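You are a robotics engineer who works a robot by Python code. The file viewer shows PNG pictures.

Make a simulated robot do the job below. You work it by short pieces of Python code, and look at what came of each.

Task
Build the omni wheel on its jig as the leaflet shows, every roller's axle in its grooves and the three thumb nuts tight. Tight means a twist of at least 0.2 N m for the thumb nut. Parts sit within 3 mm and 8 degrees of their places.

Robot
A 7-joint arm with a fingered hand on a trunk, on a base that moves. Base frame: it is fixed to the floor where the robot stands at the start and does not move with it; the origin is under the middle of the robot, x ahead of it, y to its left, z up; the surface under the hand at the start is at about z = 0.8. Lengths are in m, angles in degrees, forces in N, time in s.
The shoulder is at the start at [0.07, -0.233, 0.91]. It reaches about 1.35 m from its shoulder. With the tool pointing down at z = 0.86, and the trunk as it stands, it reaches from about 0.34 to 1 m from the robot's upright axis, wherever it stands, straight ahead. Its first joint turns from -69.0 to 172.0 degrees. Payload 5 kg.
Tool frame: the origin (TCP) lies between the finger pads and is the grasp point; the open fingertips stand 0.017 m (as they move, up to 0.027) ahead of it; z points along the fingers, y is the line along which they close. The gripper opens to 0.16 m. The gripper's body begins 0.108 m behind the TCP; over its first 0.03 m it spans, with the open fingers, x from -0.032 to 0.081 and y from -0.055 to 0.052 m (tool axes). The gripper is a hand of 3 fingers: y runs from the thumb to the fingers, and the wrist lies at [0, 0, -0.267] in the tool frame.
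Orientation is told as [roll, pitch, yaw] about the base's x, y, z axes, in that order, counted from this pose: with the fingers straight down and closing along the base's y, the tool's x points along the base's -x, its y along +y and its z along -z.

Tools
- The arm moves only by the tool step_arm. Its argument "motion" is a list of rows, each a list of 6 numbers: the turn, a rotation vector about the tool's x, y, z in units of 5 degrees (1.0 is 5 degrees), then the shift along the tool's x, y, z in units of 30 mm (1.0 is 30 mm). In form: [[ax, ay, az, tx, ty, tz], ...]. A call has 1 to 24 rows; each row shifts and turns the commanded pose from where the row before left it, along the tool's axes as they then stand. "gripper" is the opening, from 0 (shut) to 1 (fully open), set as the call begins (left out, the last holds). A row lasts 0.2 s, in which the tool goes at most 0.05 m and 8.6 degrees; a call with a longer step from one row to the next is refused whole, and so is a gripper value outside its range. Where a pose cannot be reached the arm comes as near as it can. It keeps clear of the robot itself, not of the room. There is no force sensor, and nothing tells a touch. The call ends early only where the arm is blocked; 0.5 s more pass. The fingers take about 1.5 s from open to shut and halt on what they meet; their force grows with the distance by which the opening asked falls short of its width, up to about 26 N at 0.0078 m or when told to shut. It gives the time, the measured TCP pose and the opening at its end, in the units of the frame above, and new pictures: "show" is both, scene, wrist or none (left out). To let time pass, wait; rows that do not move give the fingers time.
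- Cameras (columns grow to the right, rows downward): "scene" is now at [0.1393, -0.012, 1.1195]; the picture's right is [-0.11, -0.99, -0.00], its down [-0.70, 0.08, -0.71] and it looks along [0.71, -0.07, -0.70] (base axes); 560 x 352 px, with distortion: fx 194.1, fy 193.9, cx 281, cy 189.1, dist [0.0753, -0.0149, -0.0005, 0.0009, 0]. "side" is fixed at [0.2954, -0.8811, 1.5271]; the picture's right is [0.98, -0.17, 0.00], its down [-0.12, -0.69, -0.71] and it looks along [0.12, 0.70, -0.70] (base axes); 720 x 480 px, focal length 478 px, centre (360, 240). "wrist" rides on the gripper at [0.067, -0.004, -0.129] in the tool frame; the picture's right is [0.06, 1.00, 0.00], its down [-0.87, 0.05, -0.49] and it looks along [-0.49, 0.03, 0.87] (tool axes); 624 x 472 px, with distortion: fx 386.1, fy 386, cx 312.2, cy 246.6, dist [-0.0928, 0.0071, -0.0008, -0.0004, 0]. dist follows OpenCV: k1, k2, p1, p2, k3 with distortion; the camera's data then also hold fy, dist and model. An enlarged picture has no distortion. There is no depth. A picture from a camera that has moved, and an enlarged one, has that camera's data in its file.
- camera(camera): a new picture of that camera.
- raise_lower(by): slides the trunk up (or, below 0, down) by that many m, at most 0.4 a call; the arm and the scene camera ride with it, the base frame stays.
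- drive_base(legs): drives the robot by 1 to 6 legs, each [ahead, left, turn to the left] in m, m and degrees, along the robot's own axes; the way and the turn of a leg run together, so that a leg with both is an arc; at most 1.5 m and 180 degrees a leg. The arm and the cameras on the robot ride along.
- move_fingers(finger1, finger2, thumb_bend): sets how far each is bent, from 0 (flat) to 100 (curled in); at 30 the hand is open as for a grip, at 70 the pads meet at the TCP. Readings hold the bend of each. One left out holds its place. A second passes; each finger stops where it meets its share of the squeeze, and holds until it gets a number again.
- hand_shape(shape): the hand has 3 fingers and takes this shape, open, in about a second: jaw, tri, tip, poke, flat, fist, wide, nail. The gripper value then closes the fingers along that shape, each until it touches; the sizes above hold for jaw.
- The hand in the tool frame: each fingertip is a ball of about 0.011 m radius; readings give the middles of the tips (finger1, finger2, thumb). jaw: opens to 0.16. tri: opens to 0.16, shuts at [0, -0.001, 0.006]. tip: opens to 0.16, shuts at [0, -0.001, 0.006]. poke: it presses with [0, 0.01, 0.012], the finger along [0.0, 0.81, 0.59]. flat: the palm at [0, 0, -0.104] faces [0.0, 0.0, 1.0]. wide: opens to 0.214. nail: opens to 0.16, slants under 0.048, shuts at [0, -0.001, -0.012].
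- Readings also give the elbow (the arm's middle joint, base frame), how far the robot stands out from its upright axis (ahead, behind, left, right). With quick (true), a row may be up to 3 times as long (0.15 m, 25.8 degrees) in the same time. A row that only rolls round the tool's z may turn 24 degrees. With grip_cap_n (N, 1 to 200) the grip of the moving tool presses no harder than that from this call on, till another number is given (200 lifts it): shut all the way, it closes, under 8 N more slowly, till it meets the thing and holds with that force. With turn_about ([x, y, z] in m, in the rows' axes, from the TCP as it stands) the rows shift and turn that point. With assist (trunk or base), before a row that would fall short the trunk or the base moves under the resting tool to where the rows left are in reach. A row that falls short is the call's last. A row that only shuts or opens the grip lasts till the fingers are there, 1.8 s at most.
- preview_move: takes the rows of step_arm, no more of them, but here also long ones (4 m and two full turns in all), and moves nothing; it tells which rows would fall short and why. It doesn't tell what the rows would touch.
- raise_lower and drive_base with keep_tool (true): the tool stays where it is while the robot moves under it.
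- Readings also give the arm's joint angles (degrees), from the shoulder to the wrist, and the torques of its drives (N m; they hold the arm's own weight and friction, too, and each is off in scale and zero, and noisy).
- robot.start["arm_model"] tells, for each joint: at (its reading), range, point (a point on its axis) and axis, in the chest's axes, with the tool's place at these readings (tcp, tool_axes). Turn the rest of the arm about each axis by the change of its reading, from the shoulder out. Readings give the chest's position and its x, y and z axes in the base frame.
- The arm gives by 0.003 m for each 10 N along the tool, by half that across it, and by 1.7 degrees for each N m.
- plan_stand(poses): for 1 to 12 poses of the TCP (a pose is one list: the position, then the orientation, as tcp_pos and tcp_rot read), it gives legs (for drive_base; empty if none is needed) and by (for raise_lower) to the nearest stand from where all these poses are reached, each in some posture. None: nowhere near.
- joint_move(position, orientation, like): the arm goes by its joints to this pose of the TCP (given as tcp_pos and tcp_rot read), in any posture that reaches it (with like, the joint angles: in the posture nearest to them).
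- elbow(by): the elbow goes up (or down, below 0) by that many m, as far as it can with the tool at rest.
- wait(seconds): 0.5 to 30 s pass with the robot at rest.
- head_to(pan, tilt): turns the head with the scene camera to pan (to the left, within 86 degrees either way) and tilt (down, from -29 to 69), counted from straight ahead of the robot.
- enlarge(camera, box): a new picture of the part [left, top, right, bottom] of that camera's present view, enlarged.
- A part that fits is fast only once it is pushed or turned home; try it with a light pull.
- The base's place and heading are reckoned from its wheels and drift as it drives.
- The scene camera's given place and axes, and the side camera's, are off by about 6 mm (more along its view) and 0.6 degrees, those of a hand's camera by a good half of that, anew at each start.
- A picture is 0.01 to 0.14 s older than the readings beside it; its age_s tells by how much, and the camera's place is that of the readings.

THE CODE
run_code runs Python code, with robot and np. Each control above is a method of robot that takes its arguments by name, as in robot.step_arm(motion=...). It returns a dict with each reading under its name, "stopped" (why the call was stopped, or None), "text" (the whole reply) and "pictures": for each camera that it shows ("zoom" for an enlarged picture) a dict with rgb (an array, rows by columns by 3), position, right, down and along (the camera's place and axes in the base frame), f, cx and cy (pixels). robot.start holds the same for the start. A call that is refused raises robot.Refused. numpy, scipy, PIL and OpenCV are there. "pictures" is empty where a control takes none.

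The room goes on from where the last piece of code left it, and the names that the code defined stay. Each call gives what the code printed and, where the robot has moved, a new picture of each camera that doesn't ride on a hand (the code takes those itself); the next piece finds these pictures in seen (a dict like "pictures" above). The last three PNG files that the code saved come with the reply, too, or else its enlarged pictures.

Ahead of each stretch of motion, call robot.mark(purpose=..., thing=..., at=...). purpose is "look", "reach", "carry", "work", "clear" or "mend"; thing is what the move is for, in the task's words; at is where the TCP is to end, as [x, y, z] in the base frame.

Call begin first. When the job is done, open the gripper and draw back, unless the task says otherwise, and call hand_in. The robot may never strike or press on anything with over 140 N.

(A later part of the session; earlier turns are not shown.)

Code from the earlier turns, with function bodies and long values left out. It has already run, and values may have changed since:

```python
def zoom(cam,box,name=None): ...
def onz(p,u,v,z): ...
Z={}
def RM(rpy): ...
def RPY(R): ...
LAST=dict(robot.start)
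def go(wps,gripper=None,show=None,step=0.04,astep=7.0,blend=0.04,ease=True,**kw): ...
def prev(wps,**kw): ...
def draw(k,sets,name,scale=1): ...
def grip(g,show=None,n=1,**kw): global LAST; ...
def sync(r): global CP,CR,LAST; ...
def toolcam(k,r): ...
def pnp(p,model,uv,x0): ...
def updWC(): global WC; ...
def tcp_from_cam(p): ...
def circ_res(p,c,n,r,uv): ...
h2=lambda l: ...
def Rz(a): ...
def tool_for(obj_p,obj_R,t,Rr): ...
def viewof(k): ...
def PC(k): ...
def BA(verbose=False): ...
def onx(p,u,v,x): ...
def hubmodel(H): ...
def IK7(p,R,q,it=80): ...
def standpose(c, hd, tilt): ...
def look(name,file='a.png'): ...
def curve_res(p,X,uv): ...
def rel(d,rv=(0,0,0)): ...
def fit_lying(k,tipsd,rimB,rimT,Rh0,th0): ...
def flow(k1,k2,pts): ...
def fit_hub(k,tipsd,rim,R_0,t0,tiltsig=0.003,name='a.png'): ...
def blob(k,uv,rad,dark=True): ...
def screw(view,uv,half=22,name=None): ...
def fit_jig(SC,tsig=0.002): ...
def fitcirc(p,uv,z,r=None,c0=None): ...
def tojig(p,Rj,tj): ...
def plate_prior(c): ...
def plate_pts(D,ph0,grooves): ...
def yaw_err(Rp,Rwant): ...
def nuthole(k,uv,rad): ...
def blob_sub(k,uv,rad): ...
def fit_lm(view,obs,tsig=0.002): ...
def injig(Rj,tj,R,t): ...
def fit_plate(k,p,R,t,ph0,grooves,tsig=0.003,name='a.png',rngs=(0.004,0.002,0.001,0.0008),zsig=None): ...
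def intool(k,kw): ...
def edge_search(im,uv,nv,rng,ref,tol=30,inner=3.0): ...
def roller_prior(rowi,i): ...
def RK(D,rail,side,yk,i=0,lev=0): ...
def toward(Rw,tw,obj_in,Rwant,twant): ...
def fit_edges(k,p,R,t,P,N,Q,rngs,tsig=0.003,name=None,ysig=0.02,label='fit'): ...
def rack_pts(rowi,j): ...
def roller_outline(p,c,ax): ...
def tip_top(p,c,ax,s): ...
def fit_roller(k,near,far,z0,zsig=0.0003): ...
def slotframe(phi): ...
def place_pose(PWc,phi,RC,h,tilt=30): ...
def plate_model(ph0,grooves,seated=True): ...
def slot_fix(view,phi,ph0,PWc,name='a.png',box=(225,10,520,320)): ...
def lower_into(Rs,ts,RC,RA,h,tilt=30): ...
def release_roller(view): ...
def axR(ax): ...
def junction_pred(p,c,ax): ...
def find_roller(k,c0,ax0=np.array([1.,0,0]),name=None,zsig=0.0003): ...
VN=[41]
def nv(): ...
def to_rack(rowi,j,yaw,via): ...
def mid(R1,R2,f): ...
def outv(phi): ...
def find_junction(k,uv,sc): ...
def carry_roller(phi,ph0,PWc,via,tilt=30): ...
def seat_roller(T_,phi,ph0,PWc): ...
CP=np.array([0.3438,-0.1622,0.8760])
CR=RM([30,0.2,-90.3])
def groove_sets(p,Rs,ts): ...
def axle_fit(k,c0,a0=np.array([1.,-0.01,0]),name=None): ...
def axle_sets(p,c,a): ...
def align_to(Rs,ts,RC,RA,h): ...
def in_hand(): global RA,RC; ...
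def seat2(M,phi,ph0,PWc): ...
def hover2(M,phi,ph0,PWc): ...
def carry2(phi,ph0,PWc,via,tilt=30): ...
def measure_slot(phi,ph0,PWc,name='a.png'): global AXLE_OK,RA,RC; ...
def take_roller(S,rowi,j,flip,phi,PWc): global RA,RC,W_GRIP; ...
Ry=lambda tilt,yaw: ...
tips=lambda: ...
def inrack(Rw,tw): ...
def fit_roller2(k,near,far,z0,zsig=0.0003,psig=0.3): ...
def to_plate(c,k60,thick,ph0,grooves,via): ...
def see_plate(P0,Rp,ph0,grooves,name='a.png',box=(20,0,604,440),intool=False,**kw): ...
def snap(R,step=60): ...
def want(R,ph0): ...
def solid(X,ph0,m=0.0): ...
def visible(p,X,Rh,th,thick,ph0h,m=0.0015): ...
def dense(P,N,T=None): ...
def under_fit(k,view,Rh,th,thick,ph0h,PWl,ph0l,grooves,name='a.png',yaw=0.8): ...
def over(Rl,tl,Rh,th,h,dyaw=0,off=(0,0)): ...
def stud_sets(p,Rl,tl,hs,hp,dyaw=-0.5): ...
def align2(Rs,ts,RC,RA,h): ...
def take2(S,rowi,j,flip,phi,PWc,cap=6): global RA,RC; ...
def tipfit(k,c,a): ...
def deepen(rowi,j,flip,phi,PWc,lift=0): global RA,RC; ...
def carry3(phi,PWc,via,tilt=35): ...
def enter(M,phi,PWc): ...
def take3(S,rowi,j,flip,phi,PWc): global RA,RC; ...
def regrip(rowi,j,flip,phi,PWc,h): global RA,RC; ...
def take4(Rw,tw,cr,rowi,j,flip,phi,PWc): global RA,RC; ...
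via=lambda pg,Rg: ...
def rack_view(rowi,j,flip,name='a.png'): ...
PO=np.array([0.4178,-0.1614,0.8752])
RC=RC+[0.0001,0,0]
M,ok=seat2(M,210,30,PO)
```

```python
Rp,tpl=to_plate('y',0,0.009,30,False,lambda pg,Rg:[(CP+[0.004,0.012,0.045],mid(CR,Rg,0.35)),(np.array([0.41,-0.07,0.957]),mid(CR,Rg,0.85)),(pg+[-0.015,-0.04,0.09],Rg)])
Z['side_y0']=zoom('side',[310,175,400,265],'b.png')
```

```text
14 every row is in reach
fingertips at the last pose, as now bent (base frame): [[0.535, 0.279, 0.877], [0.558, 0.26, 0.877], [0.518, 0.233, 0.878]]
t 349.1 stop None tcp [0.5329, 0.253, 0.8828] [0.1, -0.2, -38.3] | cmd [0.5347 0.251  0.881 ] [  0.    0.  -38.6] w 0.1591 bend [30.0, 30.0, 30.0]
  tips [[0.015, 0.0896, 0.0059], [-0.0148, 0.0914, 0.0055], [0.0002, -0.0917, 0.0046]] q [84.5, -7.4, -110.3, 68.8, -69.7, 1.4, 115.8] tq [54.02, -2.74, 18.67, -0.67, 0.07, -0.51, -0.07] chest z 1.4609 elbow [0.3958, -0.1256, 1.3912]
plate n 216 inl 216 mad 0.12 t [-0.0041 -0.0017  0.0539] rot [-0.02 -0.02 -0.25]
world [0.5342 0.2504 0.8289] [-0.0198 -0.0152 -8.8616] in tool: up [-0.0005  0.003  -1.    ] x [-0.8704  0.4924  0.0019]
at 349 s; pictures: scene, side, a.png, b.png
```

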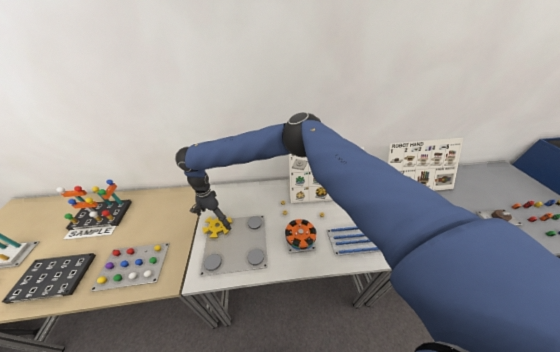

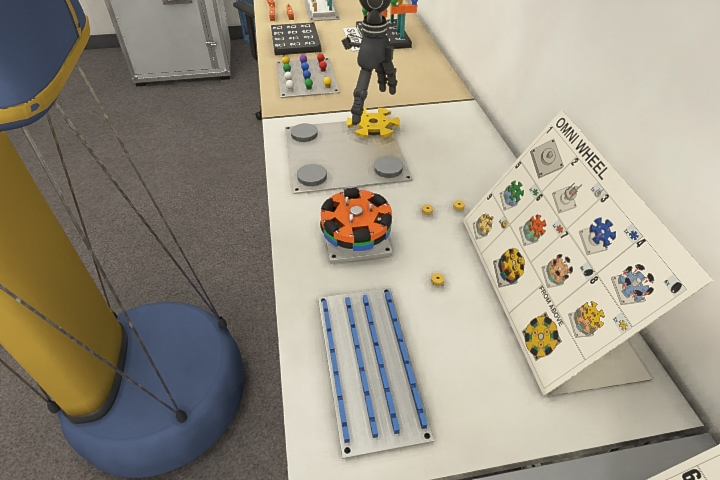

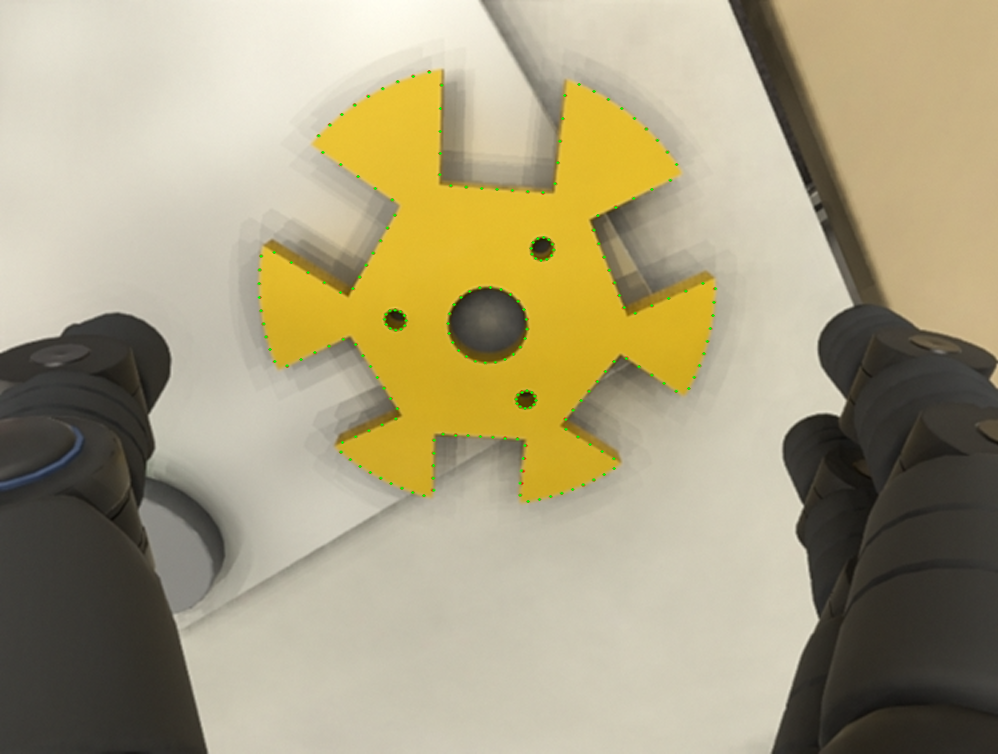

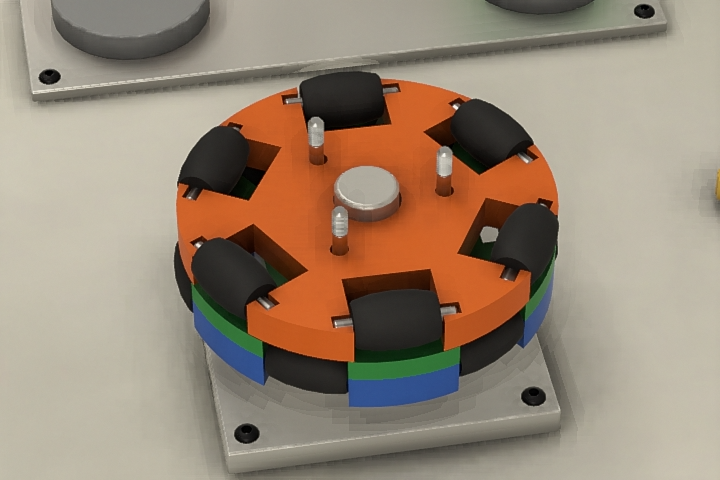

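```python
GP=np.array([0,0.0005,0.0013]);Rw_=want(Rp,30);print(yaw_err(Rp,Rw_));assert np.abs(yaw_err(Rp,Rw_)).max()<2
pg,Rg=toward(Rp,tpl,np.zeros(3),Rw_,GP)
go([(pg+[0,0,0.02],Rg),(pg,Rg)],step=0.018,blend=0.01)
Rp,tpl=see_plate(GP,Rw_,30,False,intool=True,name=None)
assert np.abs(tpl-GP)[:2].max()<0.0025 and -0.0012<tpl[2]-GP[2]<0.001
r=grip(0,grip_cap_n=12)
robot.mark(purpose='carry',thing='yellow plate',at=[float(PO[0]),float(PO[1]),float(PO[2]+0.011)])
go([(CP+[0,0,0.022],CR)],step=0.008)
Rp,tpl=see_plate(tpl,Rp,30,False,intool=True,tsig=0.01)
```

```text
[0.1734 0.0293 0.5044]
t 350.2 stop None tcp [0.5341, 0.2482, 0.8307] [-0.1, 0.0, -38.8] | cmd [0.5365 0.2468 0.8284] [ -0.2   0.  -39.1] w 0.1591 bend [30.0, 30.0, 30.0]
  tips [[0.015, 0.0896, 0.0059], [-0.0148, 0.0914, 0.0055], [0.0002, -0.0917, 0.0046]] q [81.2, -8.3, -112.7, 65.2, -66.9, 0.5, 114.2] tq [54.01, -2.55, 19.83, -0.58, 0.09, -0.3, 0.02] chest z 1.4596 elbow [0.3923, -0.1192, 1.3605]
plate n 203 inl 198 mad 0.09 t [0.     0.0012 0.0002] rot [-0.09 -0.1   0.03]
world [0.5357 0.2488 0.8293] [-0.1326  0.0086 -8.8139] in tool: up [ 0.0024  0.0005 -1.    ] x [-0.8658  0.5005 -0.0018]
t 351.5 stop None tcp [0.534, 0.2483, 0.8311] [0.0, 0.0, -38.8] | cmd [0.5365 0.2468 0.8284] [ -0.2   0.  -39.1] w 0.1399 bend [36.0, 35.0, 35.0]
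  tips [[0.0144, 0.0804, 0.0059], [-0.0151, 0.0805, 0.0065], [-0.0002, -0.084, 0.0048]] q [81.2, -8.3, -112.7, 65.2, -66.9, 0.5, 114.2] tq [54.05, -5.09, 19.06, -0.55, -0.1, -0.32, 0.01] chest z 1.4596 elbow [0.3916, -0.1211, 1.3605]
t 352.8 stop None tcp [0.5354, 0.2479, 0.8521] [0.0, 0.0, -38.8] | cmd [0.5365 0.2468 0.8504] [ -0.2   0.  -39.1] w 0.1384 bend [36.0, 36.0, 35.0]
  tips [[0.0151, 0.0787, 0.0064], [-0.0155, 0.0796, 0.0078], [-0.0002, -0.0815, 0.0047]] q [82.7, -7.8, -112.3, 66.9, -67.5, 1.1, 115.3] tq [54.43, -4.34, 19.32, -1.54, -0.07, -0.34, 0.11] chest z 1.4629 elbow [0.3921, -0.1216, 1.378]
plate n 197 inl 188 mad 0.13 t [-0.0003 -0.0005  0.0006] rot [0.66 0.22 0.09]
world [0.5341 0.2479 0.8515] [ 0.7808  0.0581 -8.6807] in tool: up [-0.0066 -0.0075 -0.9999] x [-0.865   0.5018  0.002 ]
at 353 s; pictures: scene, side, a.png
```

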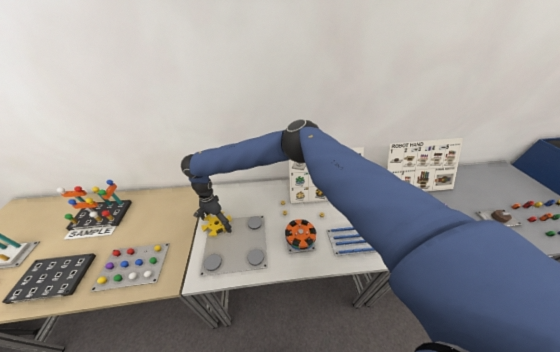

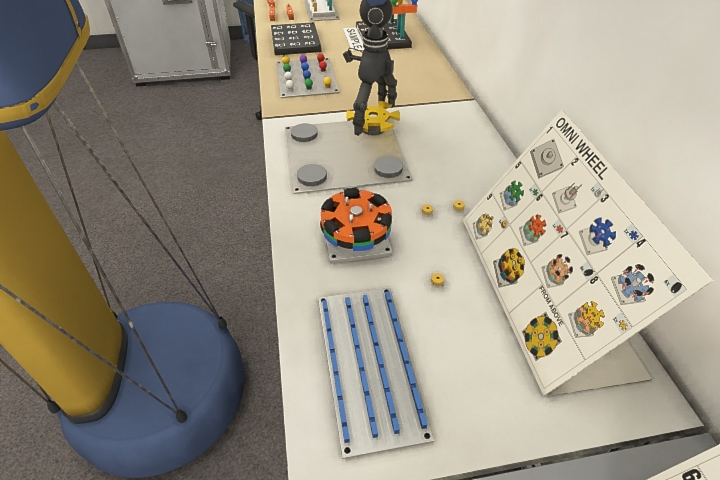

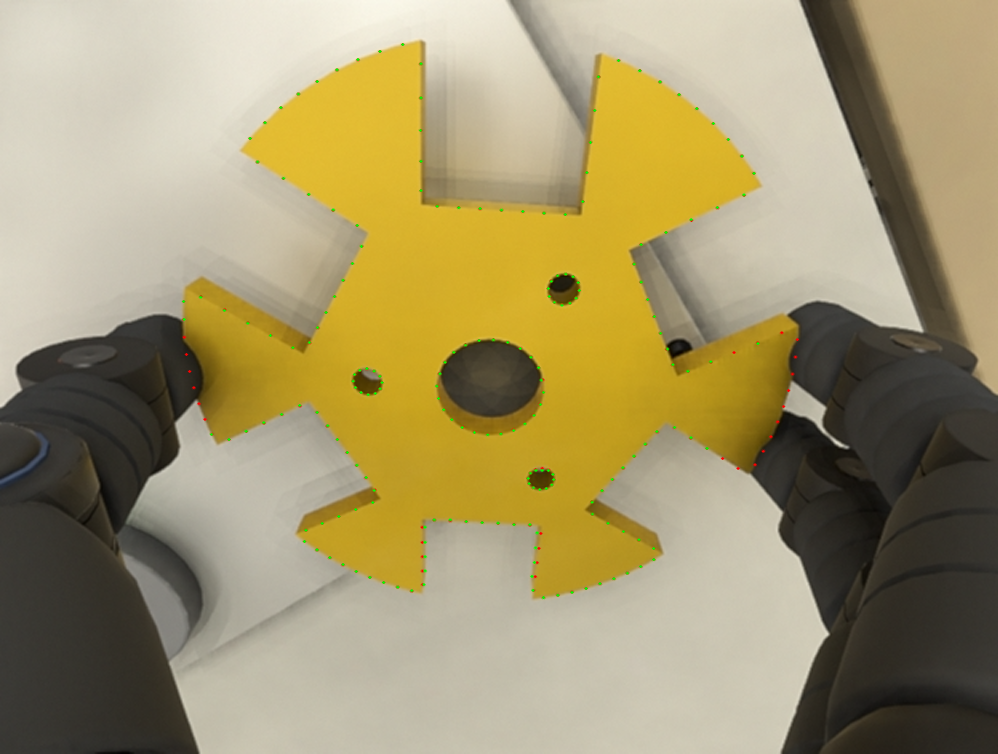

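```python
p1,R1_=tool_for([PO[0],PO[1],0.9103],Rz(0.2),tpl,Rp);print(p1,RPY(R1_))
wps=[(CP+[-0.01,-0.035,0.06],mid(CR,R1_,0.15)),(p1+[0.01,0.035,0.02],mid(CR,R1_,0.9)),(p1+[0,0,0.008],R1_),(p1,R1_)]
r=prev(wps,step=0.038,blend=0.04);assert 'every row' in r['text']
go(wps,step=0.038,blend=0.04)
Rp,tpl=see_plate(tpl,Rp,30,False,intool=True,tsig=0.01,name='c.png');v='w%d'%VN[0]
Z[v+'_h']=zoom('wrist',[170,0,470,360]);Rl,tl,n=under_fit(v+'_h',v,Rp,tpl,0.009,30,PO,30,True,name='a.png',yaw=0.2)
Z['side_y1']=zoom('side',[305,160,410,265],'b.png')
```

```text
[ 0.4178 -0.1609  0.9109] [ -0.4286  -0.3808 -29.9173]
14 every row is in reach
fingertips at the last pose, as now bent (base frame): [[0.444, -0.084, 0.905], [0.47, -0.099, 0.904], [0.377, -0.231, 0.907]]
t 356.1 stop None tcp [0.4177, -0.1603, 0.9112] [-0.4, -0.2, -29.7] | cmd [ 0.4178 -0.1609  0.9109] [ -0.4  -0.4 -29.9] w 0.1383 bend [36.0, 36.0, 35.0]
  tips [[0.0151, 0.0787, 0.0064], [-0.0155, 0.0796, 0.0078], [-0.0002, -0.0815, 0.0047]] q [90.7, 35.2, -116.3, 113.6, -66.3, -9.9, 106.1] tq [46.88, 0.81, 18.88, 3.3, -0.25, -0.29, 0.05] chest z 1.4625 elbow [0.3271, -0.531, 1.4497]
plate n 197 inl 188 mad 0.16 t [-0.0004 -0.0005  0.0006] rot [0.04 0.1  0.  ]
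world [ 0.4176 -0.1593  0.9097] [0.2351 0.1797 0.313 ] in tool: up [-0.0086 -0.0072 -0.9999] x [-0.865   0.5018  0.0038]
below n 62 inl 60 mad 0.13 t [-0.002  -0.0012  0.0364] rot [-0.01 -0.16 -0.51]
held plate over the one below [-0.0009  0.0016  0.0359] turn [0.24 0.34 0.62] | world below [ 0.4186 -0.161   0.8739]
at 356 s; pictures: scene, side, c.png, a.png, b.png
```

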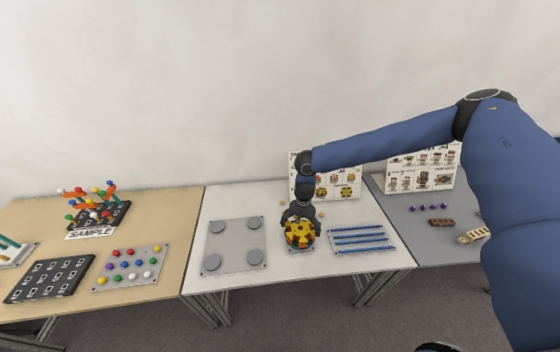

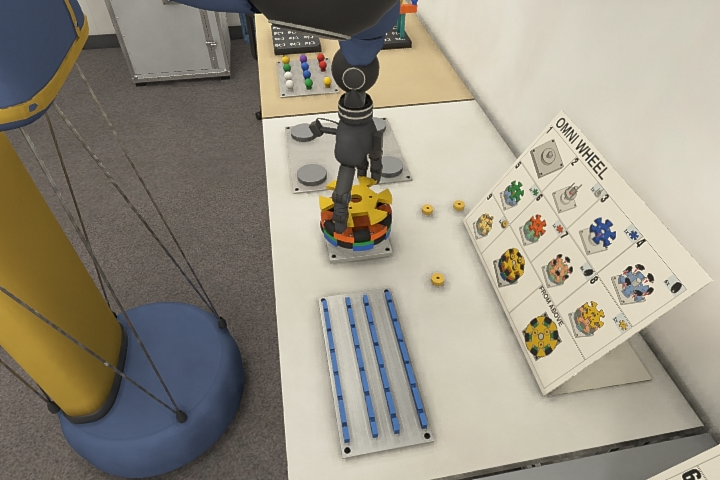

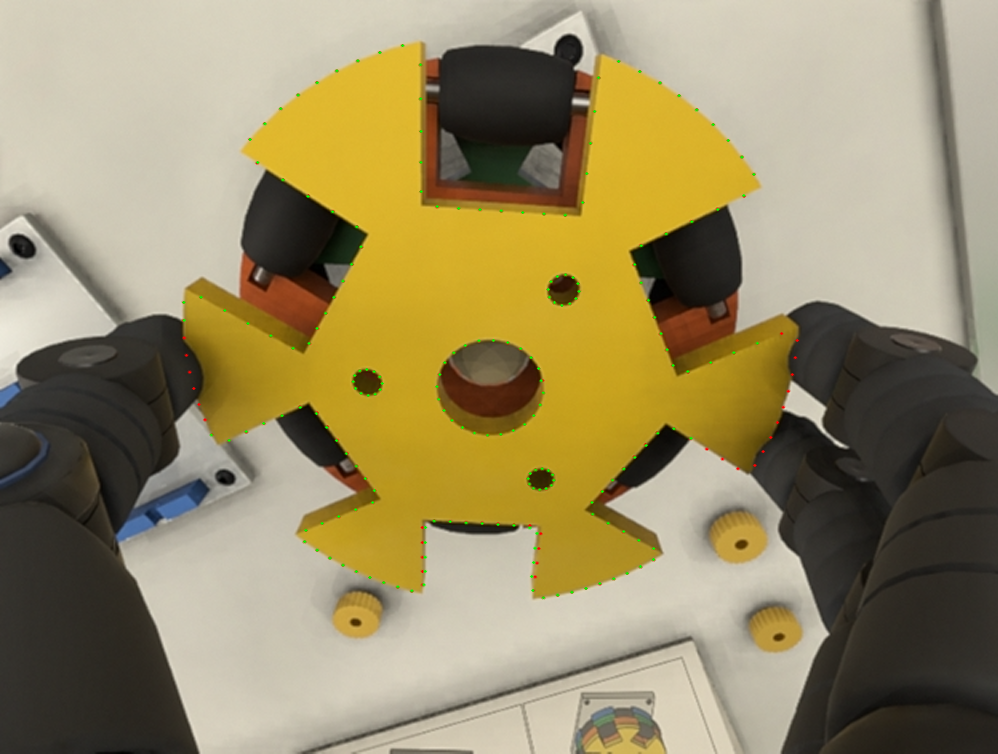

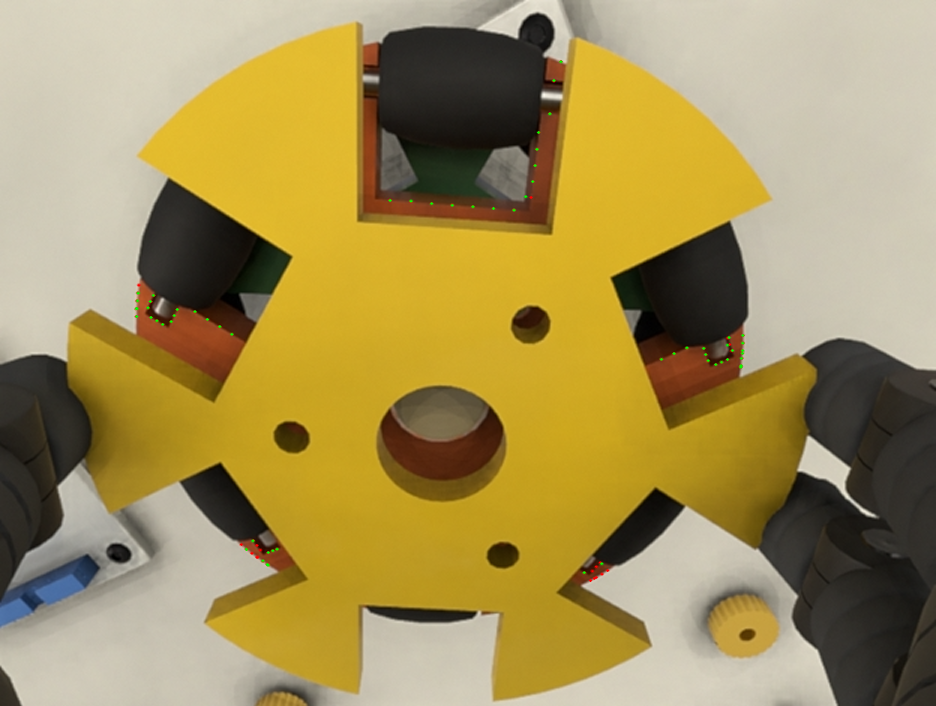

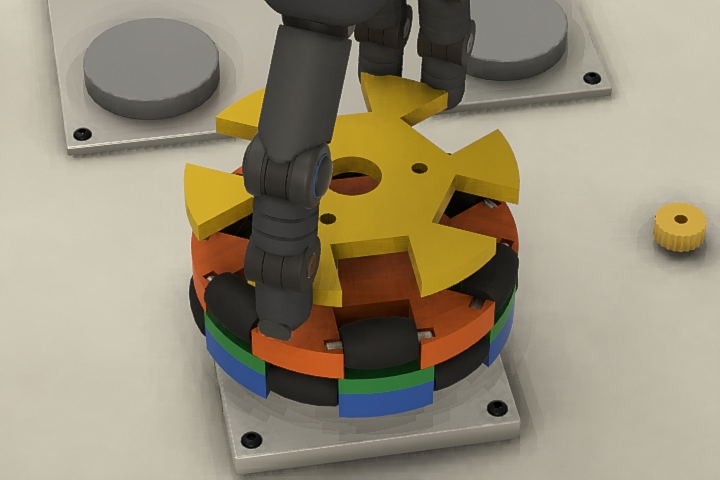

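```python
pg,Rg=over(Rl,tl,Rp,tpl,0.0312,0.15,(-0.0002,0))
go([(pg+[0,0,0.002],Rg),(pg,Rg)],step=0.003,blend=0.001)
Rp,tpl=see_plate(tpl,Rp,30,False,intool=True,tsig=0.01,name=None);v='w%d'%VN[0]
Z[v+'_h']=zoom('wrist',[170,0,470,360]);Rl,tl,n=under_fit(v+'_h',v,Rp,tpl,0.009,30,PO,30,True,name=None,yaw=-0.2)
k=v+'_c';Z[k]=zoom('wrist',[215,140,395,320]);p=toolcam(k,None)
draw(k,[stud_sets(p,Rl,tl,0.0199,0.0069,0.3)],'a.png',1.6)
VY=v
Z[v+'_n12']=zoom('wrist',[425,300,535,420],'b.png');Z[v+'_n3']=zoom('wrist',[185,350,265,420],'c.png')
```

```text
t 357.2 stop None tcp [0.4182, -0.1615, 0.9065] [-0.5, -0.9, -30.4] | cmd [ 0.4185 -0.1625  0.9063] [ -0.5  -0.8 -30.4] w 0.1375 bend [36.0, 36.0, 35.0]
  tips [[0.015, 0.0781, 0.0065], [-0.0146, 0.0782, 0.0069], [-0.0006, -0.083, 0.0049]] q [90.4, 35.1, -116.5, 113.4, -66.4, -10.7, 106.6] tq [46.63, -0.67, 18.72, 2.82, -0.29, -0.22, 0.11] chest z 1.4625 elbow [0.3275, -0.5295, 1.4461]
plate n 197 inl 187 mad 0.18 t [-0.0004 -0.0009  0.0003] rot [-0.11  0.23 -0.02]
world [ 0.4169 -0.1628  0.9055] [-0.3901  0.1165 -0.2048] in tool: up [-0.0111 -0.0036 -0.9999] x [-0.8651  0.5016  0.0078]
below n 62 inl 62 mad 0.12 t [0.0002 0.0006 0.0316] rot [-0.05 -0.04 -0.11]
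held plate over the one below [-0.0004 -0.0012  0.0314] turn [-0.34  0.16  0.11] | world below [ 0.4173 -0.1616  0.8742]
at 357 s; pictures: scene, side, a.png, b.png, c.png
```

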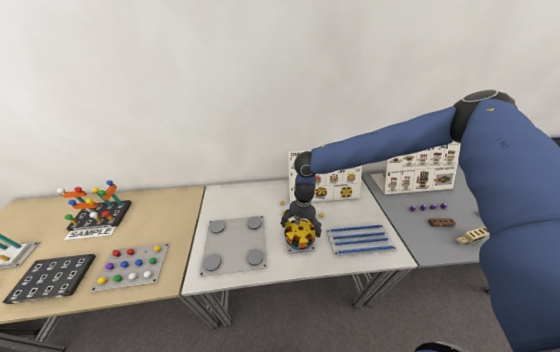

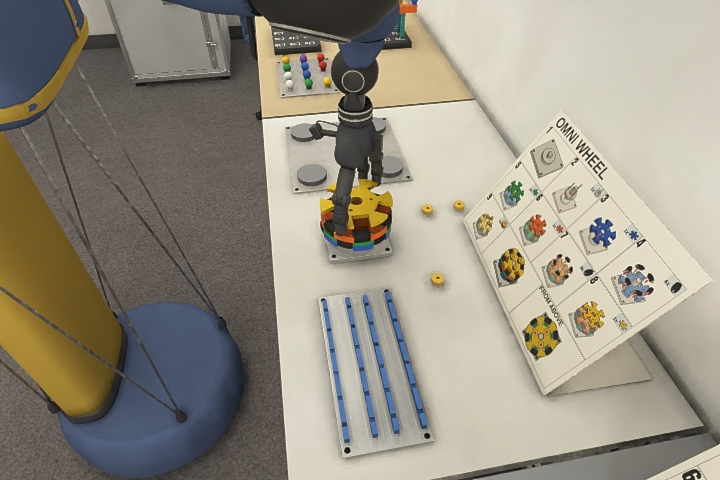

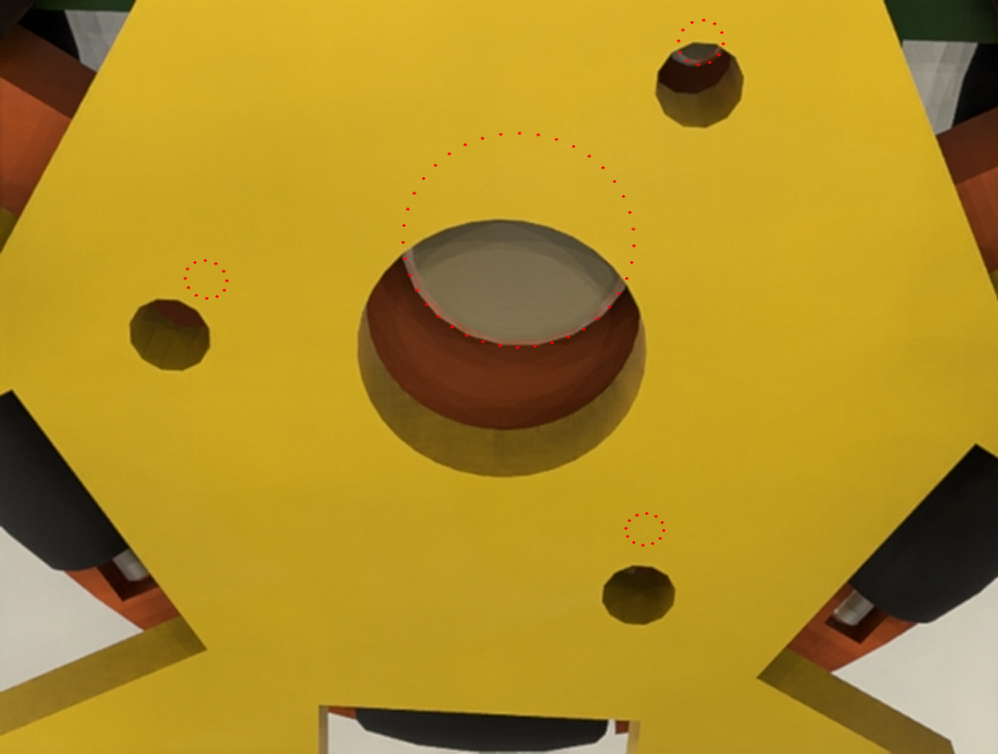

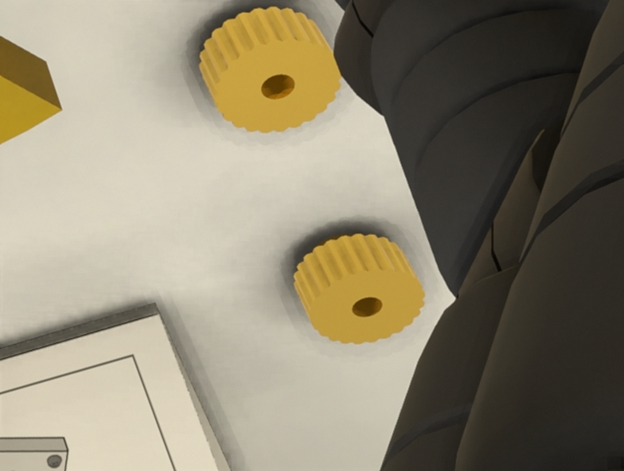

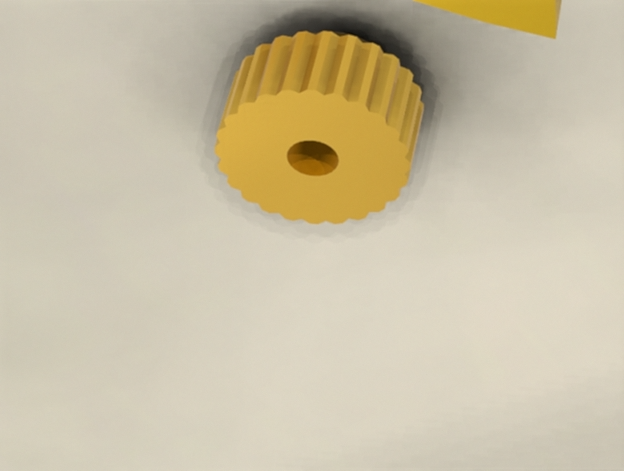

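```python
pg,Rg=over(Rl,tl,Rp,tpl,0.0205,0.1,(-0.0001,-0.0001))
go([(pg+[0,0,0.0102],Rg),(pg+[0,0,0.0095],Rg),(pg,Rg)],step=0.0028,blend=0.0003)
Rp,tpl=see_plate(tpl,Rp,30,False,intool=True,tsig=0.01,name=None);v='w%d'%VN[0]
Z[v+'_h']=zoom('wrist',[160,0,470,380],'a.png')
Z['side_y2']=zoom('side',[310,170,400,260],'b.png')
```

```text
t 359.3 stop None tcp [0.4188, -0.1615, 0.8965] [-0.1, -0.4, -30.3] | cmd [ 0.4189 -0.1614  0.8954] [ -0.1  -0.8 -30.4] w 0.1374 bend [36.0, 36.0, 35.0]
  tips [[0.015, 0.0781, 0.0065], [-0.0146, 0.0782, 0.0069], [-0.0006, -0.083, 0.0049]] q [89.5, 35.2, -116.4, 112.8, -65.6, -11.3, 105.7] tq [45.88, 0.6, 18.89, 2.15, -0.24, -0.1, -0.03] chest z 1.4625 elbow [0.3258, -0.5316, 1.4461]
plate n 197 inl 191 mad 0.18 t [-0.0004 -0.0011  0.0003] rot [ 0.02  0.17 -0.  ]
world [ 0.4181 -0.1621  0.8964] [ 0.2441  0.1655 -0.2421] in tool: up [-0.0139 -0.0024 -0.9999] x [-0.865   0.5016  0.0109]
at 359 s; pictures: scene, side, a.png, b.png
```

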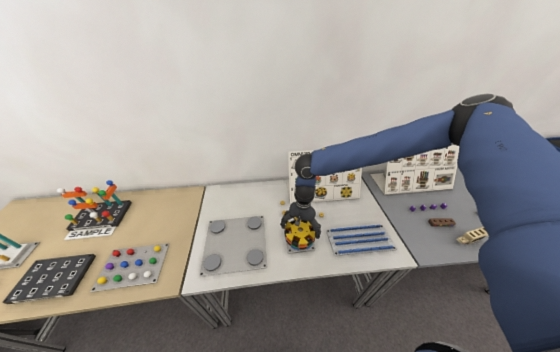

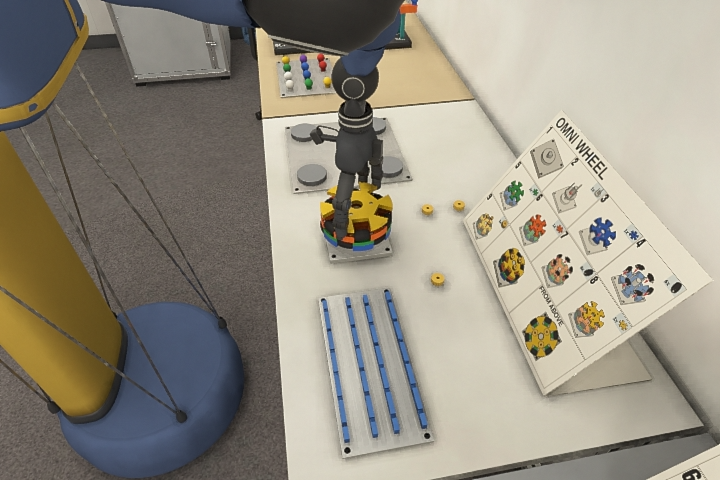

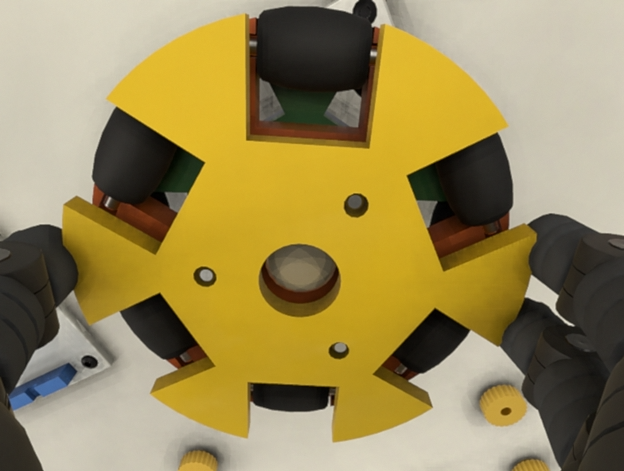

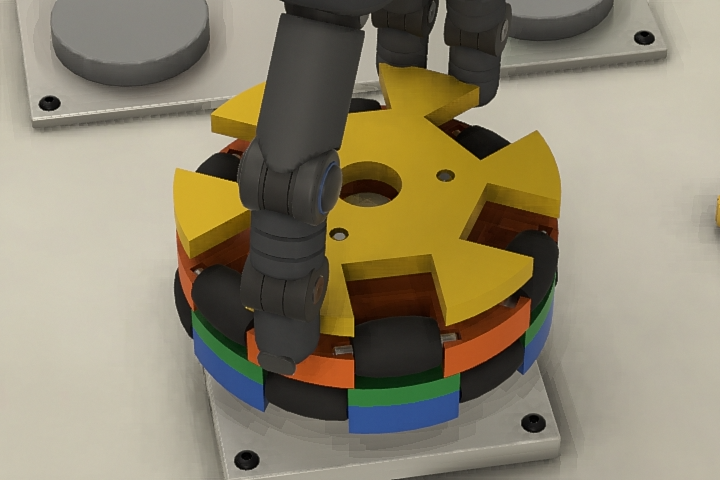

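```python
Rl2,tl2,n=under_fit(v+'_h',v,Rp,tpl,0.009,30,PO,30,True,name=None,yaw=-0.25)
d=Rl2.T@(tpl-tl2)
if n>25 and np.abs(d[:2]).max()<0.0012 and abs(d[2]-0.021)<0.002:
    pg,Rg=over(Rl2,tl2,Rp,tpl,0.0103,0.0)
else: pg,Rg=CP+[0,0,-0.0108],CR;print('straight')
print(pg-CP)
go([(pg+[0,0,0.009],Rg),(pg,Rg)],step=0.003,blend=0.0003)
R0_=Rp.copy();Rp,tpl=see_plate(tpl,Rp,30,False,intool=True,tsig=0.01,name='a.png');print(yaw_err(Rp,R0_))
Z['side_y3']=zoom('side',[310,170,400,260],'b.png')
```

```text
below n 0 inl 0 mad nan t [-0.0054  0.0061  0.039 ] rot [-0.  0.  0.]
held plate over the one below [-0.0082 -0.0035  0.0387] turn [0.24 0.17 0.01] | world below [ 0.4263 -0.1586  0.8578]
straight
[ 0.      0.     -0.0108]
t 360.5 stop None tcp [0.4179, -0.1613, 0.887] [-0.1, -0.4, -30.3] | cmd [ 0.4189 -0.1614  0.8846] [ -0.1  -0.8 -30.4] w 0.1374 bend [36.0, 36.0, 35.0]
  tips [[0.015, 0.0781, 0.0065], [-0.0146, 0.0782, 0.0069], [-0.0006, -0.083, 0.0049]] q [88.8, 34.8, -117.2, 112.0, -64.6, -11.7, 105.2] tq [46.53, 0.21, 19.82, 2.5, 0.15, -0.59, -0.18] chest z 1.4616 elbow [0.3301, -0.5262, 1.4354]
plate n 190 inl 183 mad 0.29 t [-0.0004 -0.0012  0.0002] rot [0.11 0.25 0.01]
world [ 0.4185 -0.1606  0.8853] [ 0.3771  0.4728 -0.2266] in tool: up [-0.0186 -0.0019 -0.9998] x [-0.8648  0.5018  0.0152]
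[ 0.0249  0.27   -0.0156]
at 361 s; pictures: scene, side, a.png, b.png
```

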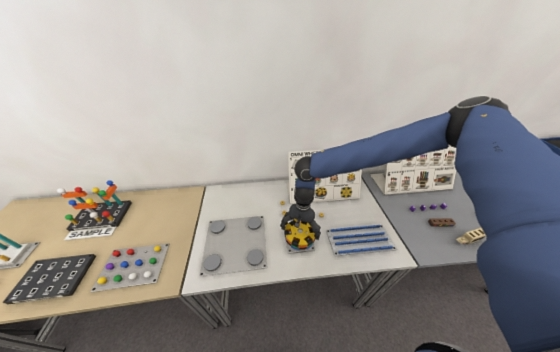

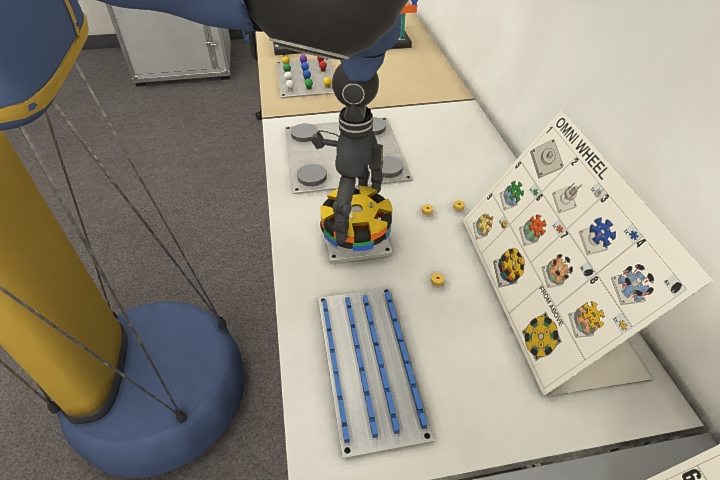

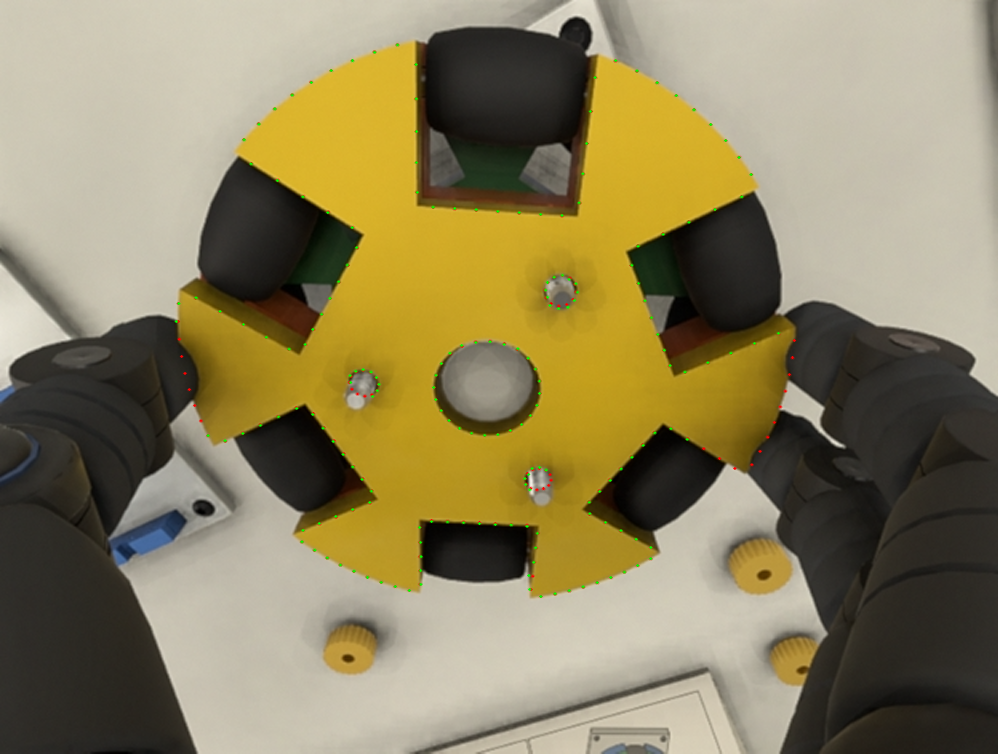

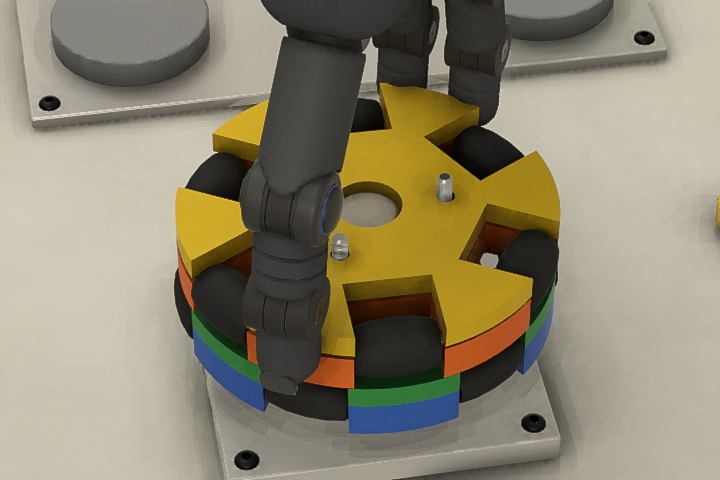

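```python
robot.mark(purpose='clear',thing='yellow plate',at=[float(x) for x in CP+[0,0,0.045]])
r=grip(1.0,n=2)
Rp,tpl=see_plate(tpl+[0,0,0.001],Rp,30,False,intool=True,tsig=0.01,name=None);v='w%d'%VN[0];VY2=v;RY2,TY2=Rp.copy(),tpl.copy()
Z['side_y4']=zoom('side',[310,170,400,260],'b.png')
Z[v+'_s']=zoom('wrist',[205,155,385,330],'a.png')
Z['leaf9']=zoom('side',[465,195,525,255],'c.png')
```

```text
t 361.9 stop None tcp [0.418, -0.1613, 0.8872] [-0.1, -0.4, -30.3] | cmd [ 0.4189 -0.1614  0.8846] [ -0.1  -0.8 -30.4] w 0.1596 bend [30.0, 30.0, 30.0]
  tips [[0.015, 0.0918, 0.0065], [-0.0152, 0.0905, 0.0071], [-0.0008, -0.0918, 0.004]] q [88.9, 34.8, -117.2, 112.0, -64.6, -11.7, 105.3] tq [46.01, -0.06, 19.94, 3.24, -0.04, -0.28, 0.07] chest z 1.4616 elbow [0.3286, -0.5277, 1.4364]
plate n 192 inl 183 mad 0.3 t [-0.0003 -0.0013  0.0021] rot [-0.34 -0.57  0.07]
world [ 0.4185 -0.1607  0.8836] [ 0.0616 -0.1218 -0.1955] in tool: up [-0.0071 -0.0018 -1.    ] x [-0.8644  0.5028  0.0052]
at 362 s; pictures: scene, side, b.png, a.png, c.png
```

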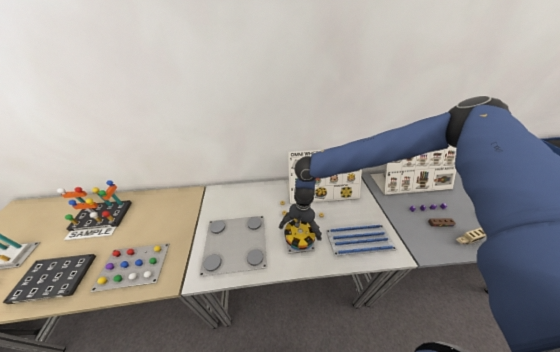

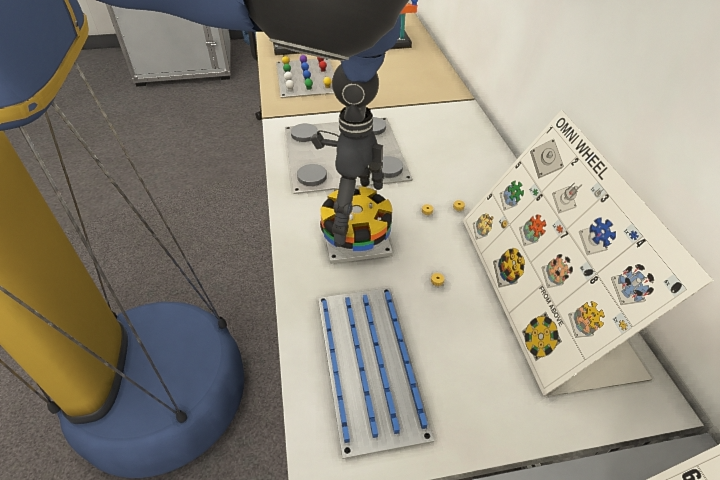

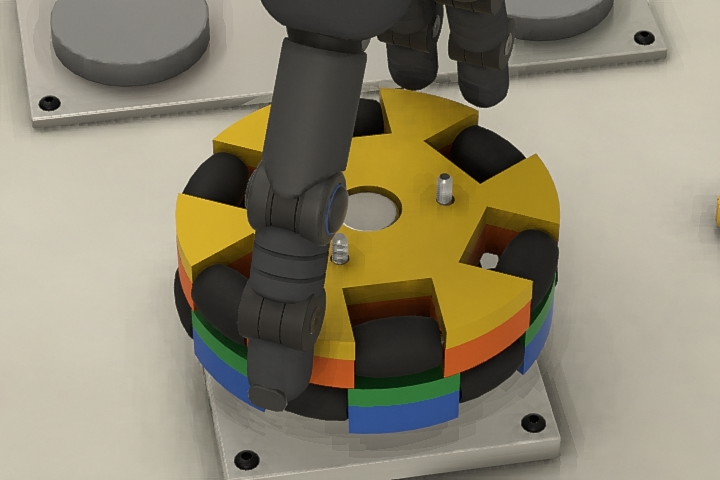

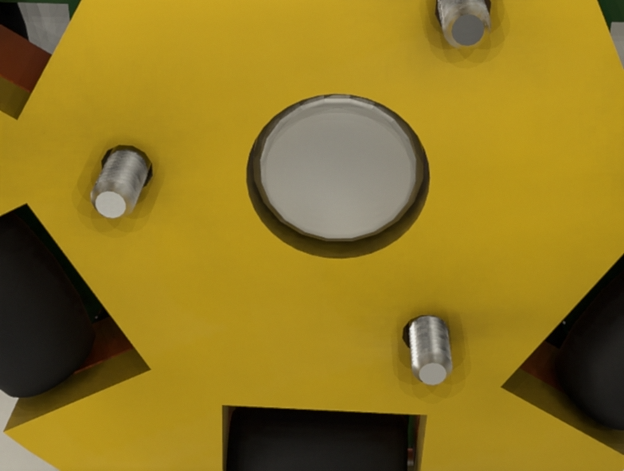

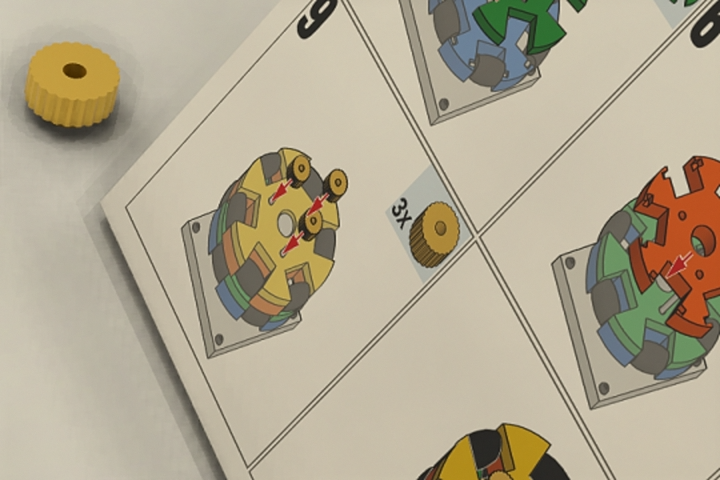

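```python
p=tojig(toolcam(VY2+'_s',None),RY2,TY2)
for h in (0.0100,0.0108,0.0116):
    X=np.array([onz(p,*uv,h) for uv in [(111,204),(465,31),(432,372)]]);print(h,X.round(4).tolist(),'mid',X.mean(0),'r',np.linalg.norm((X-X.mean(0))[:,:2],axis=1),np.degrees(np.arctan2(*(X-X.mean(0))[:,1::-1].T)))
tp,tR=tcp_from_cam(Z[VY])
for k,uv in [(VY+'_n12',(278,87)),(VY+'_n12',(367,307)),(VY+'_n3',(313,158))]:
    p=toolcam(k,None);q=dict(p);q['position']=tp+tR@p['position']
    for a in('right','down','along'): q[a]=tR@p[a]
    print(k,onz(q,*uv,0.816))
print(robot.start['arm_model'])
print(LAST["joints allow a turn about the tool's z of"])
```

```text
0.01 [[-0.0145, -0.0263, 0.01], [-0.0154, 0.0256, 0.01], [0.0302, 0.0005, 0.01]] mid [ 0.0001 -0.0001  0.01  ] r [0.0301 0.03   0.0301] [-119.0937  121.0596    1.1318]
0.0108 [[-0.0148, -0.026, 0.0108], [-0.0157, 0.0257, 0.0108], [0.0296, 0.0008, 0.0108]] mid [-0.0003  0.0002  0.0108] r [0.0299 0.0298 0.0299] [-119.0937  121.0596    1.1318]
0.0116 [[-0.0151, -0.0256, 0.0116], [-0.0159, 0.0257, 0.0116], [0.029, 0.001, 0.0116]] mid [-0.0007  0.0004  0.0116] r [0.0297 0.0296 0.0297] [-119.0937  121.0596    1.1318]
w194_n12 [ 0.5888 -0.1092  0.816 ]
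w194_n12 [ 0.6633 -0.1078  0.816 ]
w194_n3 [ 0.5524 -0.3109  0.816 ]
{'at': [155.58, 15.01, -128.9, 88.4, -83.72, 61.62, 53.74], 'range': [[-66.0, 170.0], [-23.0, 147.0], [-147.0, 147.0], [2.0, 144.0], [-84.0, 84.0], [-115.0, 115.0], [-172.0, 172.0]], 'point': [[0.0668, -0.143, 0.0011], [0.0668, -0.2309, 0.0014], [0.1335, -0.2742, 0.1499], [0.314, -0.3468, 0.4936], [0.6108, -0.0416, 0.5052], [0.6779, -0.0908, 0.4611], [0.6782, -0.0911, 0.4061]], 'axis': [[0.0, -1.0, 0.0025], [0.912, -0.001, -0.4102], [0.3963, -0.2567, 0.8815], [-0.6431, 0.6077, 0.466], [0.3777, -0.2777, 0.8833], [0.5918, 0.8061, 0.0003], [0.0062, -0.0041, -1.0]], 'slides': [False, False, False, False, False, False, False], 'tcp': [0.6796, -0.0919, 0.1943], 'tool_axes': [[-1.0, 0.0004, -0.0062], [0.0004, 1.0, -0.0041], [0.0062, -0.0041, -1.0]]}
[70.0, -280.0]
at 362 s; pictures: none, as the robot has not moved
```

```python
PY=np.array([0.4183,-0.1610,0.8838]);HS=0.0103
STUD={i:Rz(1.03+120*i)@np.array([0.030,0,HS]) for i in range(3)}
NUT={2:np.array([0.5888,-0.1092,0.816]),1:np.array([0.6633,-0.1078,0.816]),3:np.array([0.5524,-0.3109,0.816])}
def yawpath(pts,yaws,step=0.04,astep=8.3,blend=0.035):
    """waypoints with a yaw each; long turns are split so that they go the intended way"""
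    w=[];p0,y0=CP,YAW
    for p_,y in zip(pts,yaws):
        n=int(abs(y-y0)//150)+1
        for i in range(1,n+1): w.append((p0+(np.array(p_)-p0)*i/n,RM([0,0,y0+(y-y0)*i/n])))
        p0,y0=np.array(p_),y
    return w
YAW=-30.4
go([(CP+[0.002,0,0.036],CR)],step=0.02,ease=False,quiet=True)
g=NUT[2]+[0,0,0.003];Rg=RM([0,0,110]);g=g-Rg@[0,0.002,0]
robot.mark(purpose='reach',thing='thumb nut',at=[float(x) for x in g])
w=yawpath([[0.50,-0.135,0.932],g+[-0.005,0,0.075],g+[0,0,0.028]],[25,92,110])
r=prev(w,step=0.04,astep=8.3,blend=0.035);assert 'every row' in r['text']
go(w,gripper=0.038/0.16,step=0.04,astep=8.3,blend=0.035);YAW=110
v=nv();look(v,None);Z[v+'_n']=zoom('wrist',[230,110,390,270],'a.png')
Z['side_n1']=zoom('side',[395,170,465,240],'b.png')
```

```text
18 every row is in reach
fingertips at the last pose, as now bent (base frame): [[0.511, -0.152, 0.842], [0.5, -0.124, 0.841], [0.678, -0.075, 0.844]]
t 366.9 stop None tcp [0.5903, -0.1072, 0.8487] [0.1, 0.0, 110.3] | cmd [ 0.5907 -0.1085  0.847 ] [  0.   0. 110.] w 0.0397 bend [61.0, 61.0, 60.0]
  tips [[0.0156, 0.0293, 0.0054], [-0.0149, 0.0301, 0.0054], [-0.0007, -0.0308, 0.005]] q [92.7, 19.1, -128.0, 85.4, -53.2, 5.2, -43.1] tq [54.53, -0.07, 17.41, -2.15, 0.07, -0.29, 0.07] chest z 1.46 elbow [0.3891, -0.3884, 1.4618]
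at 367 s; pictures: scene, side, a.png, b.png
```

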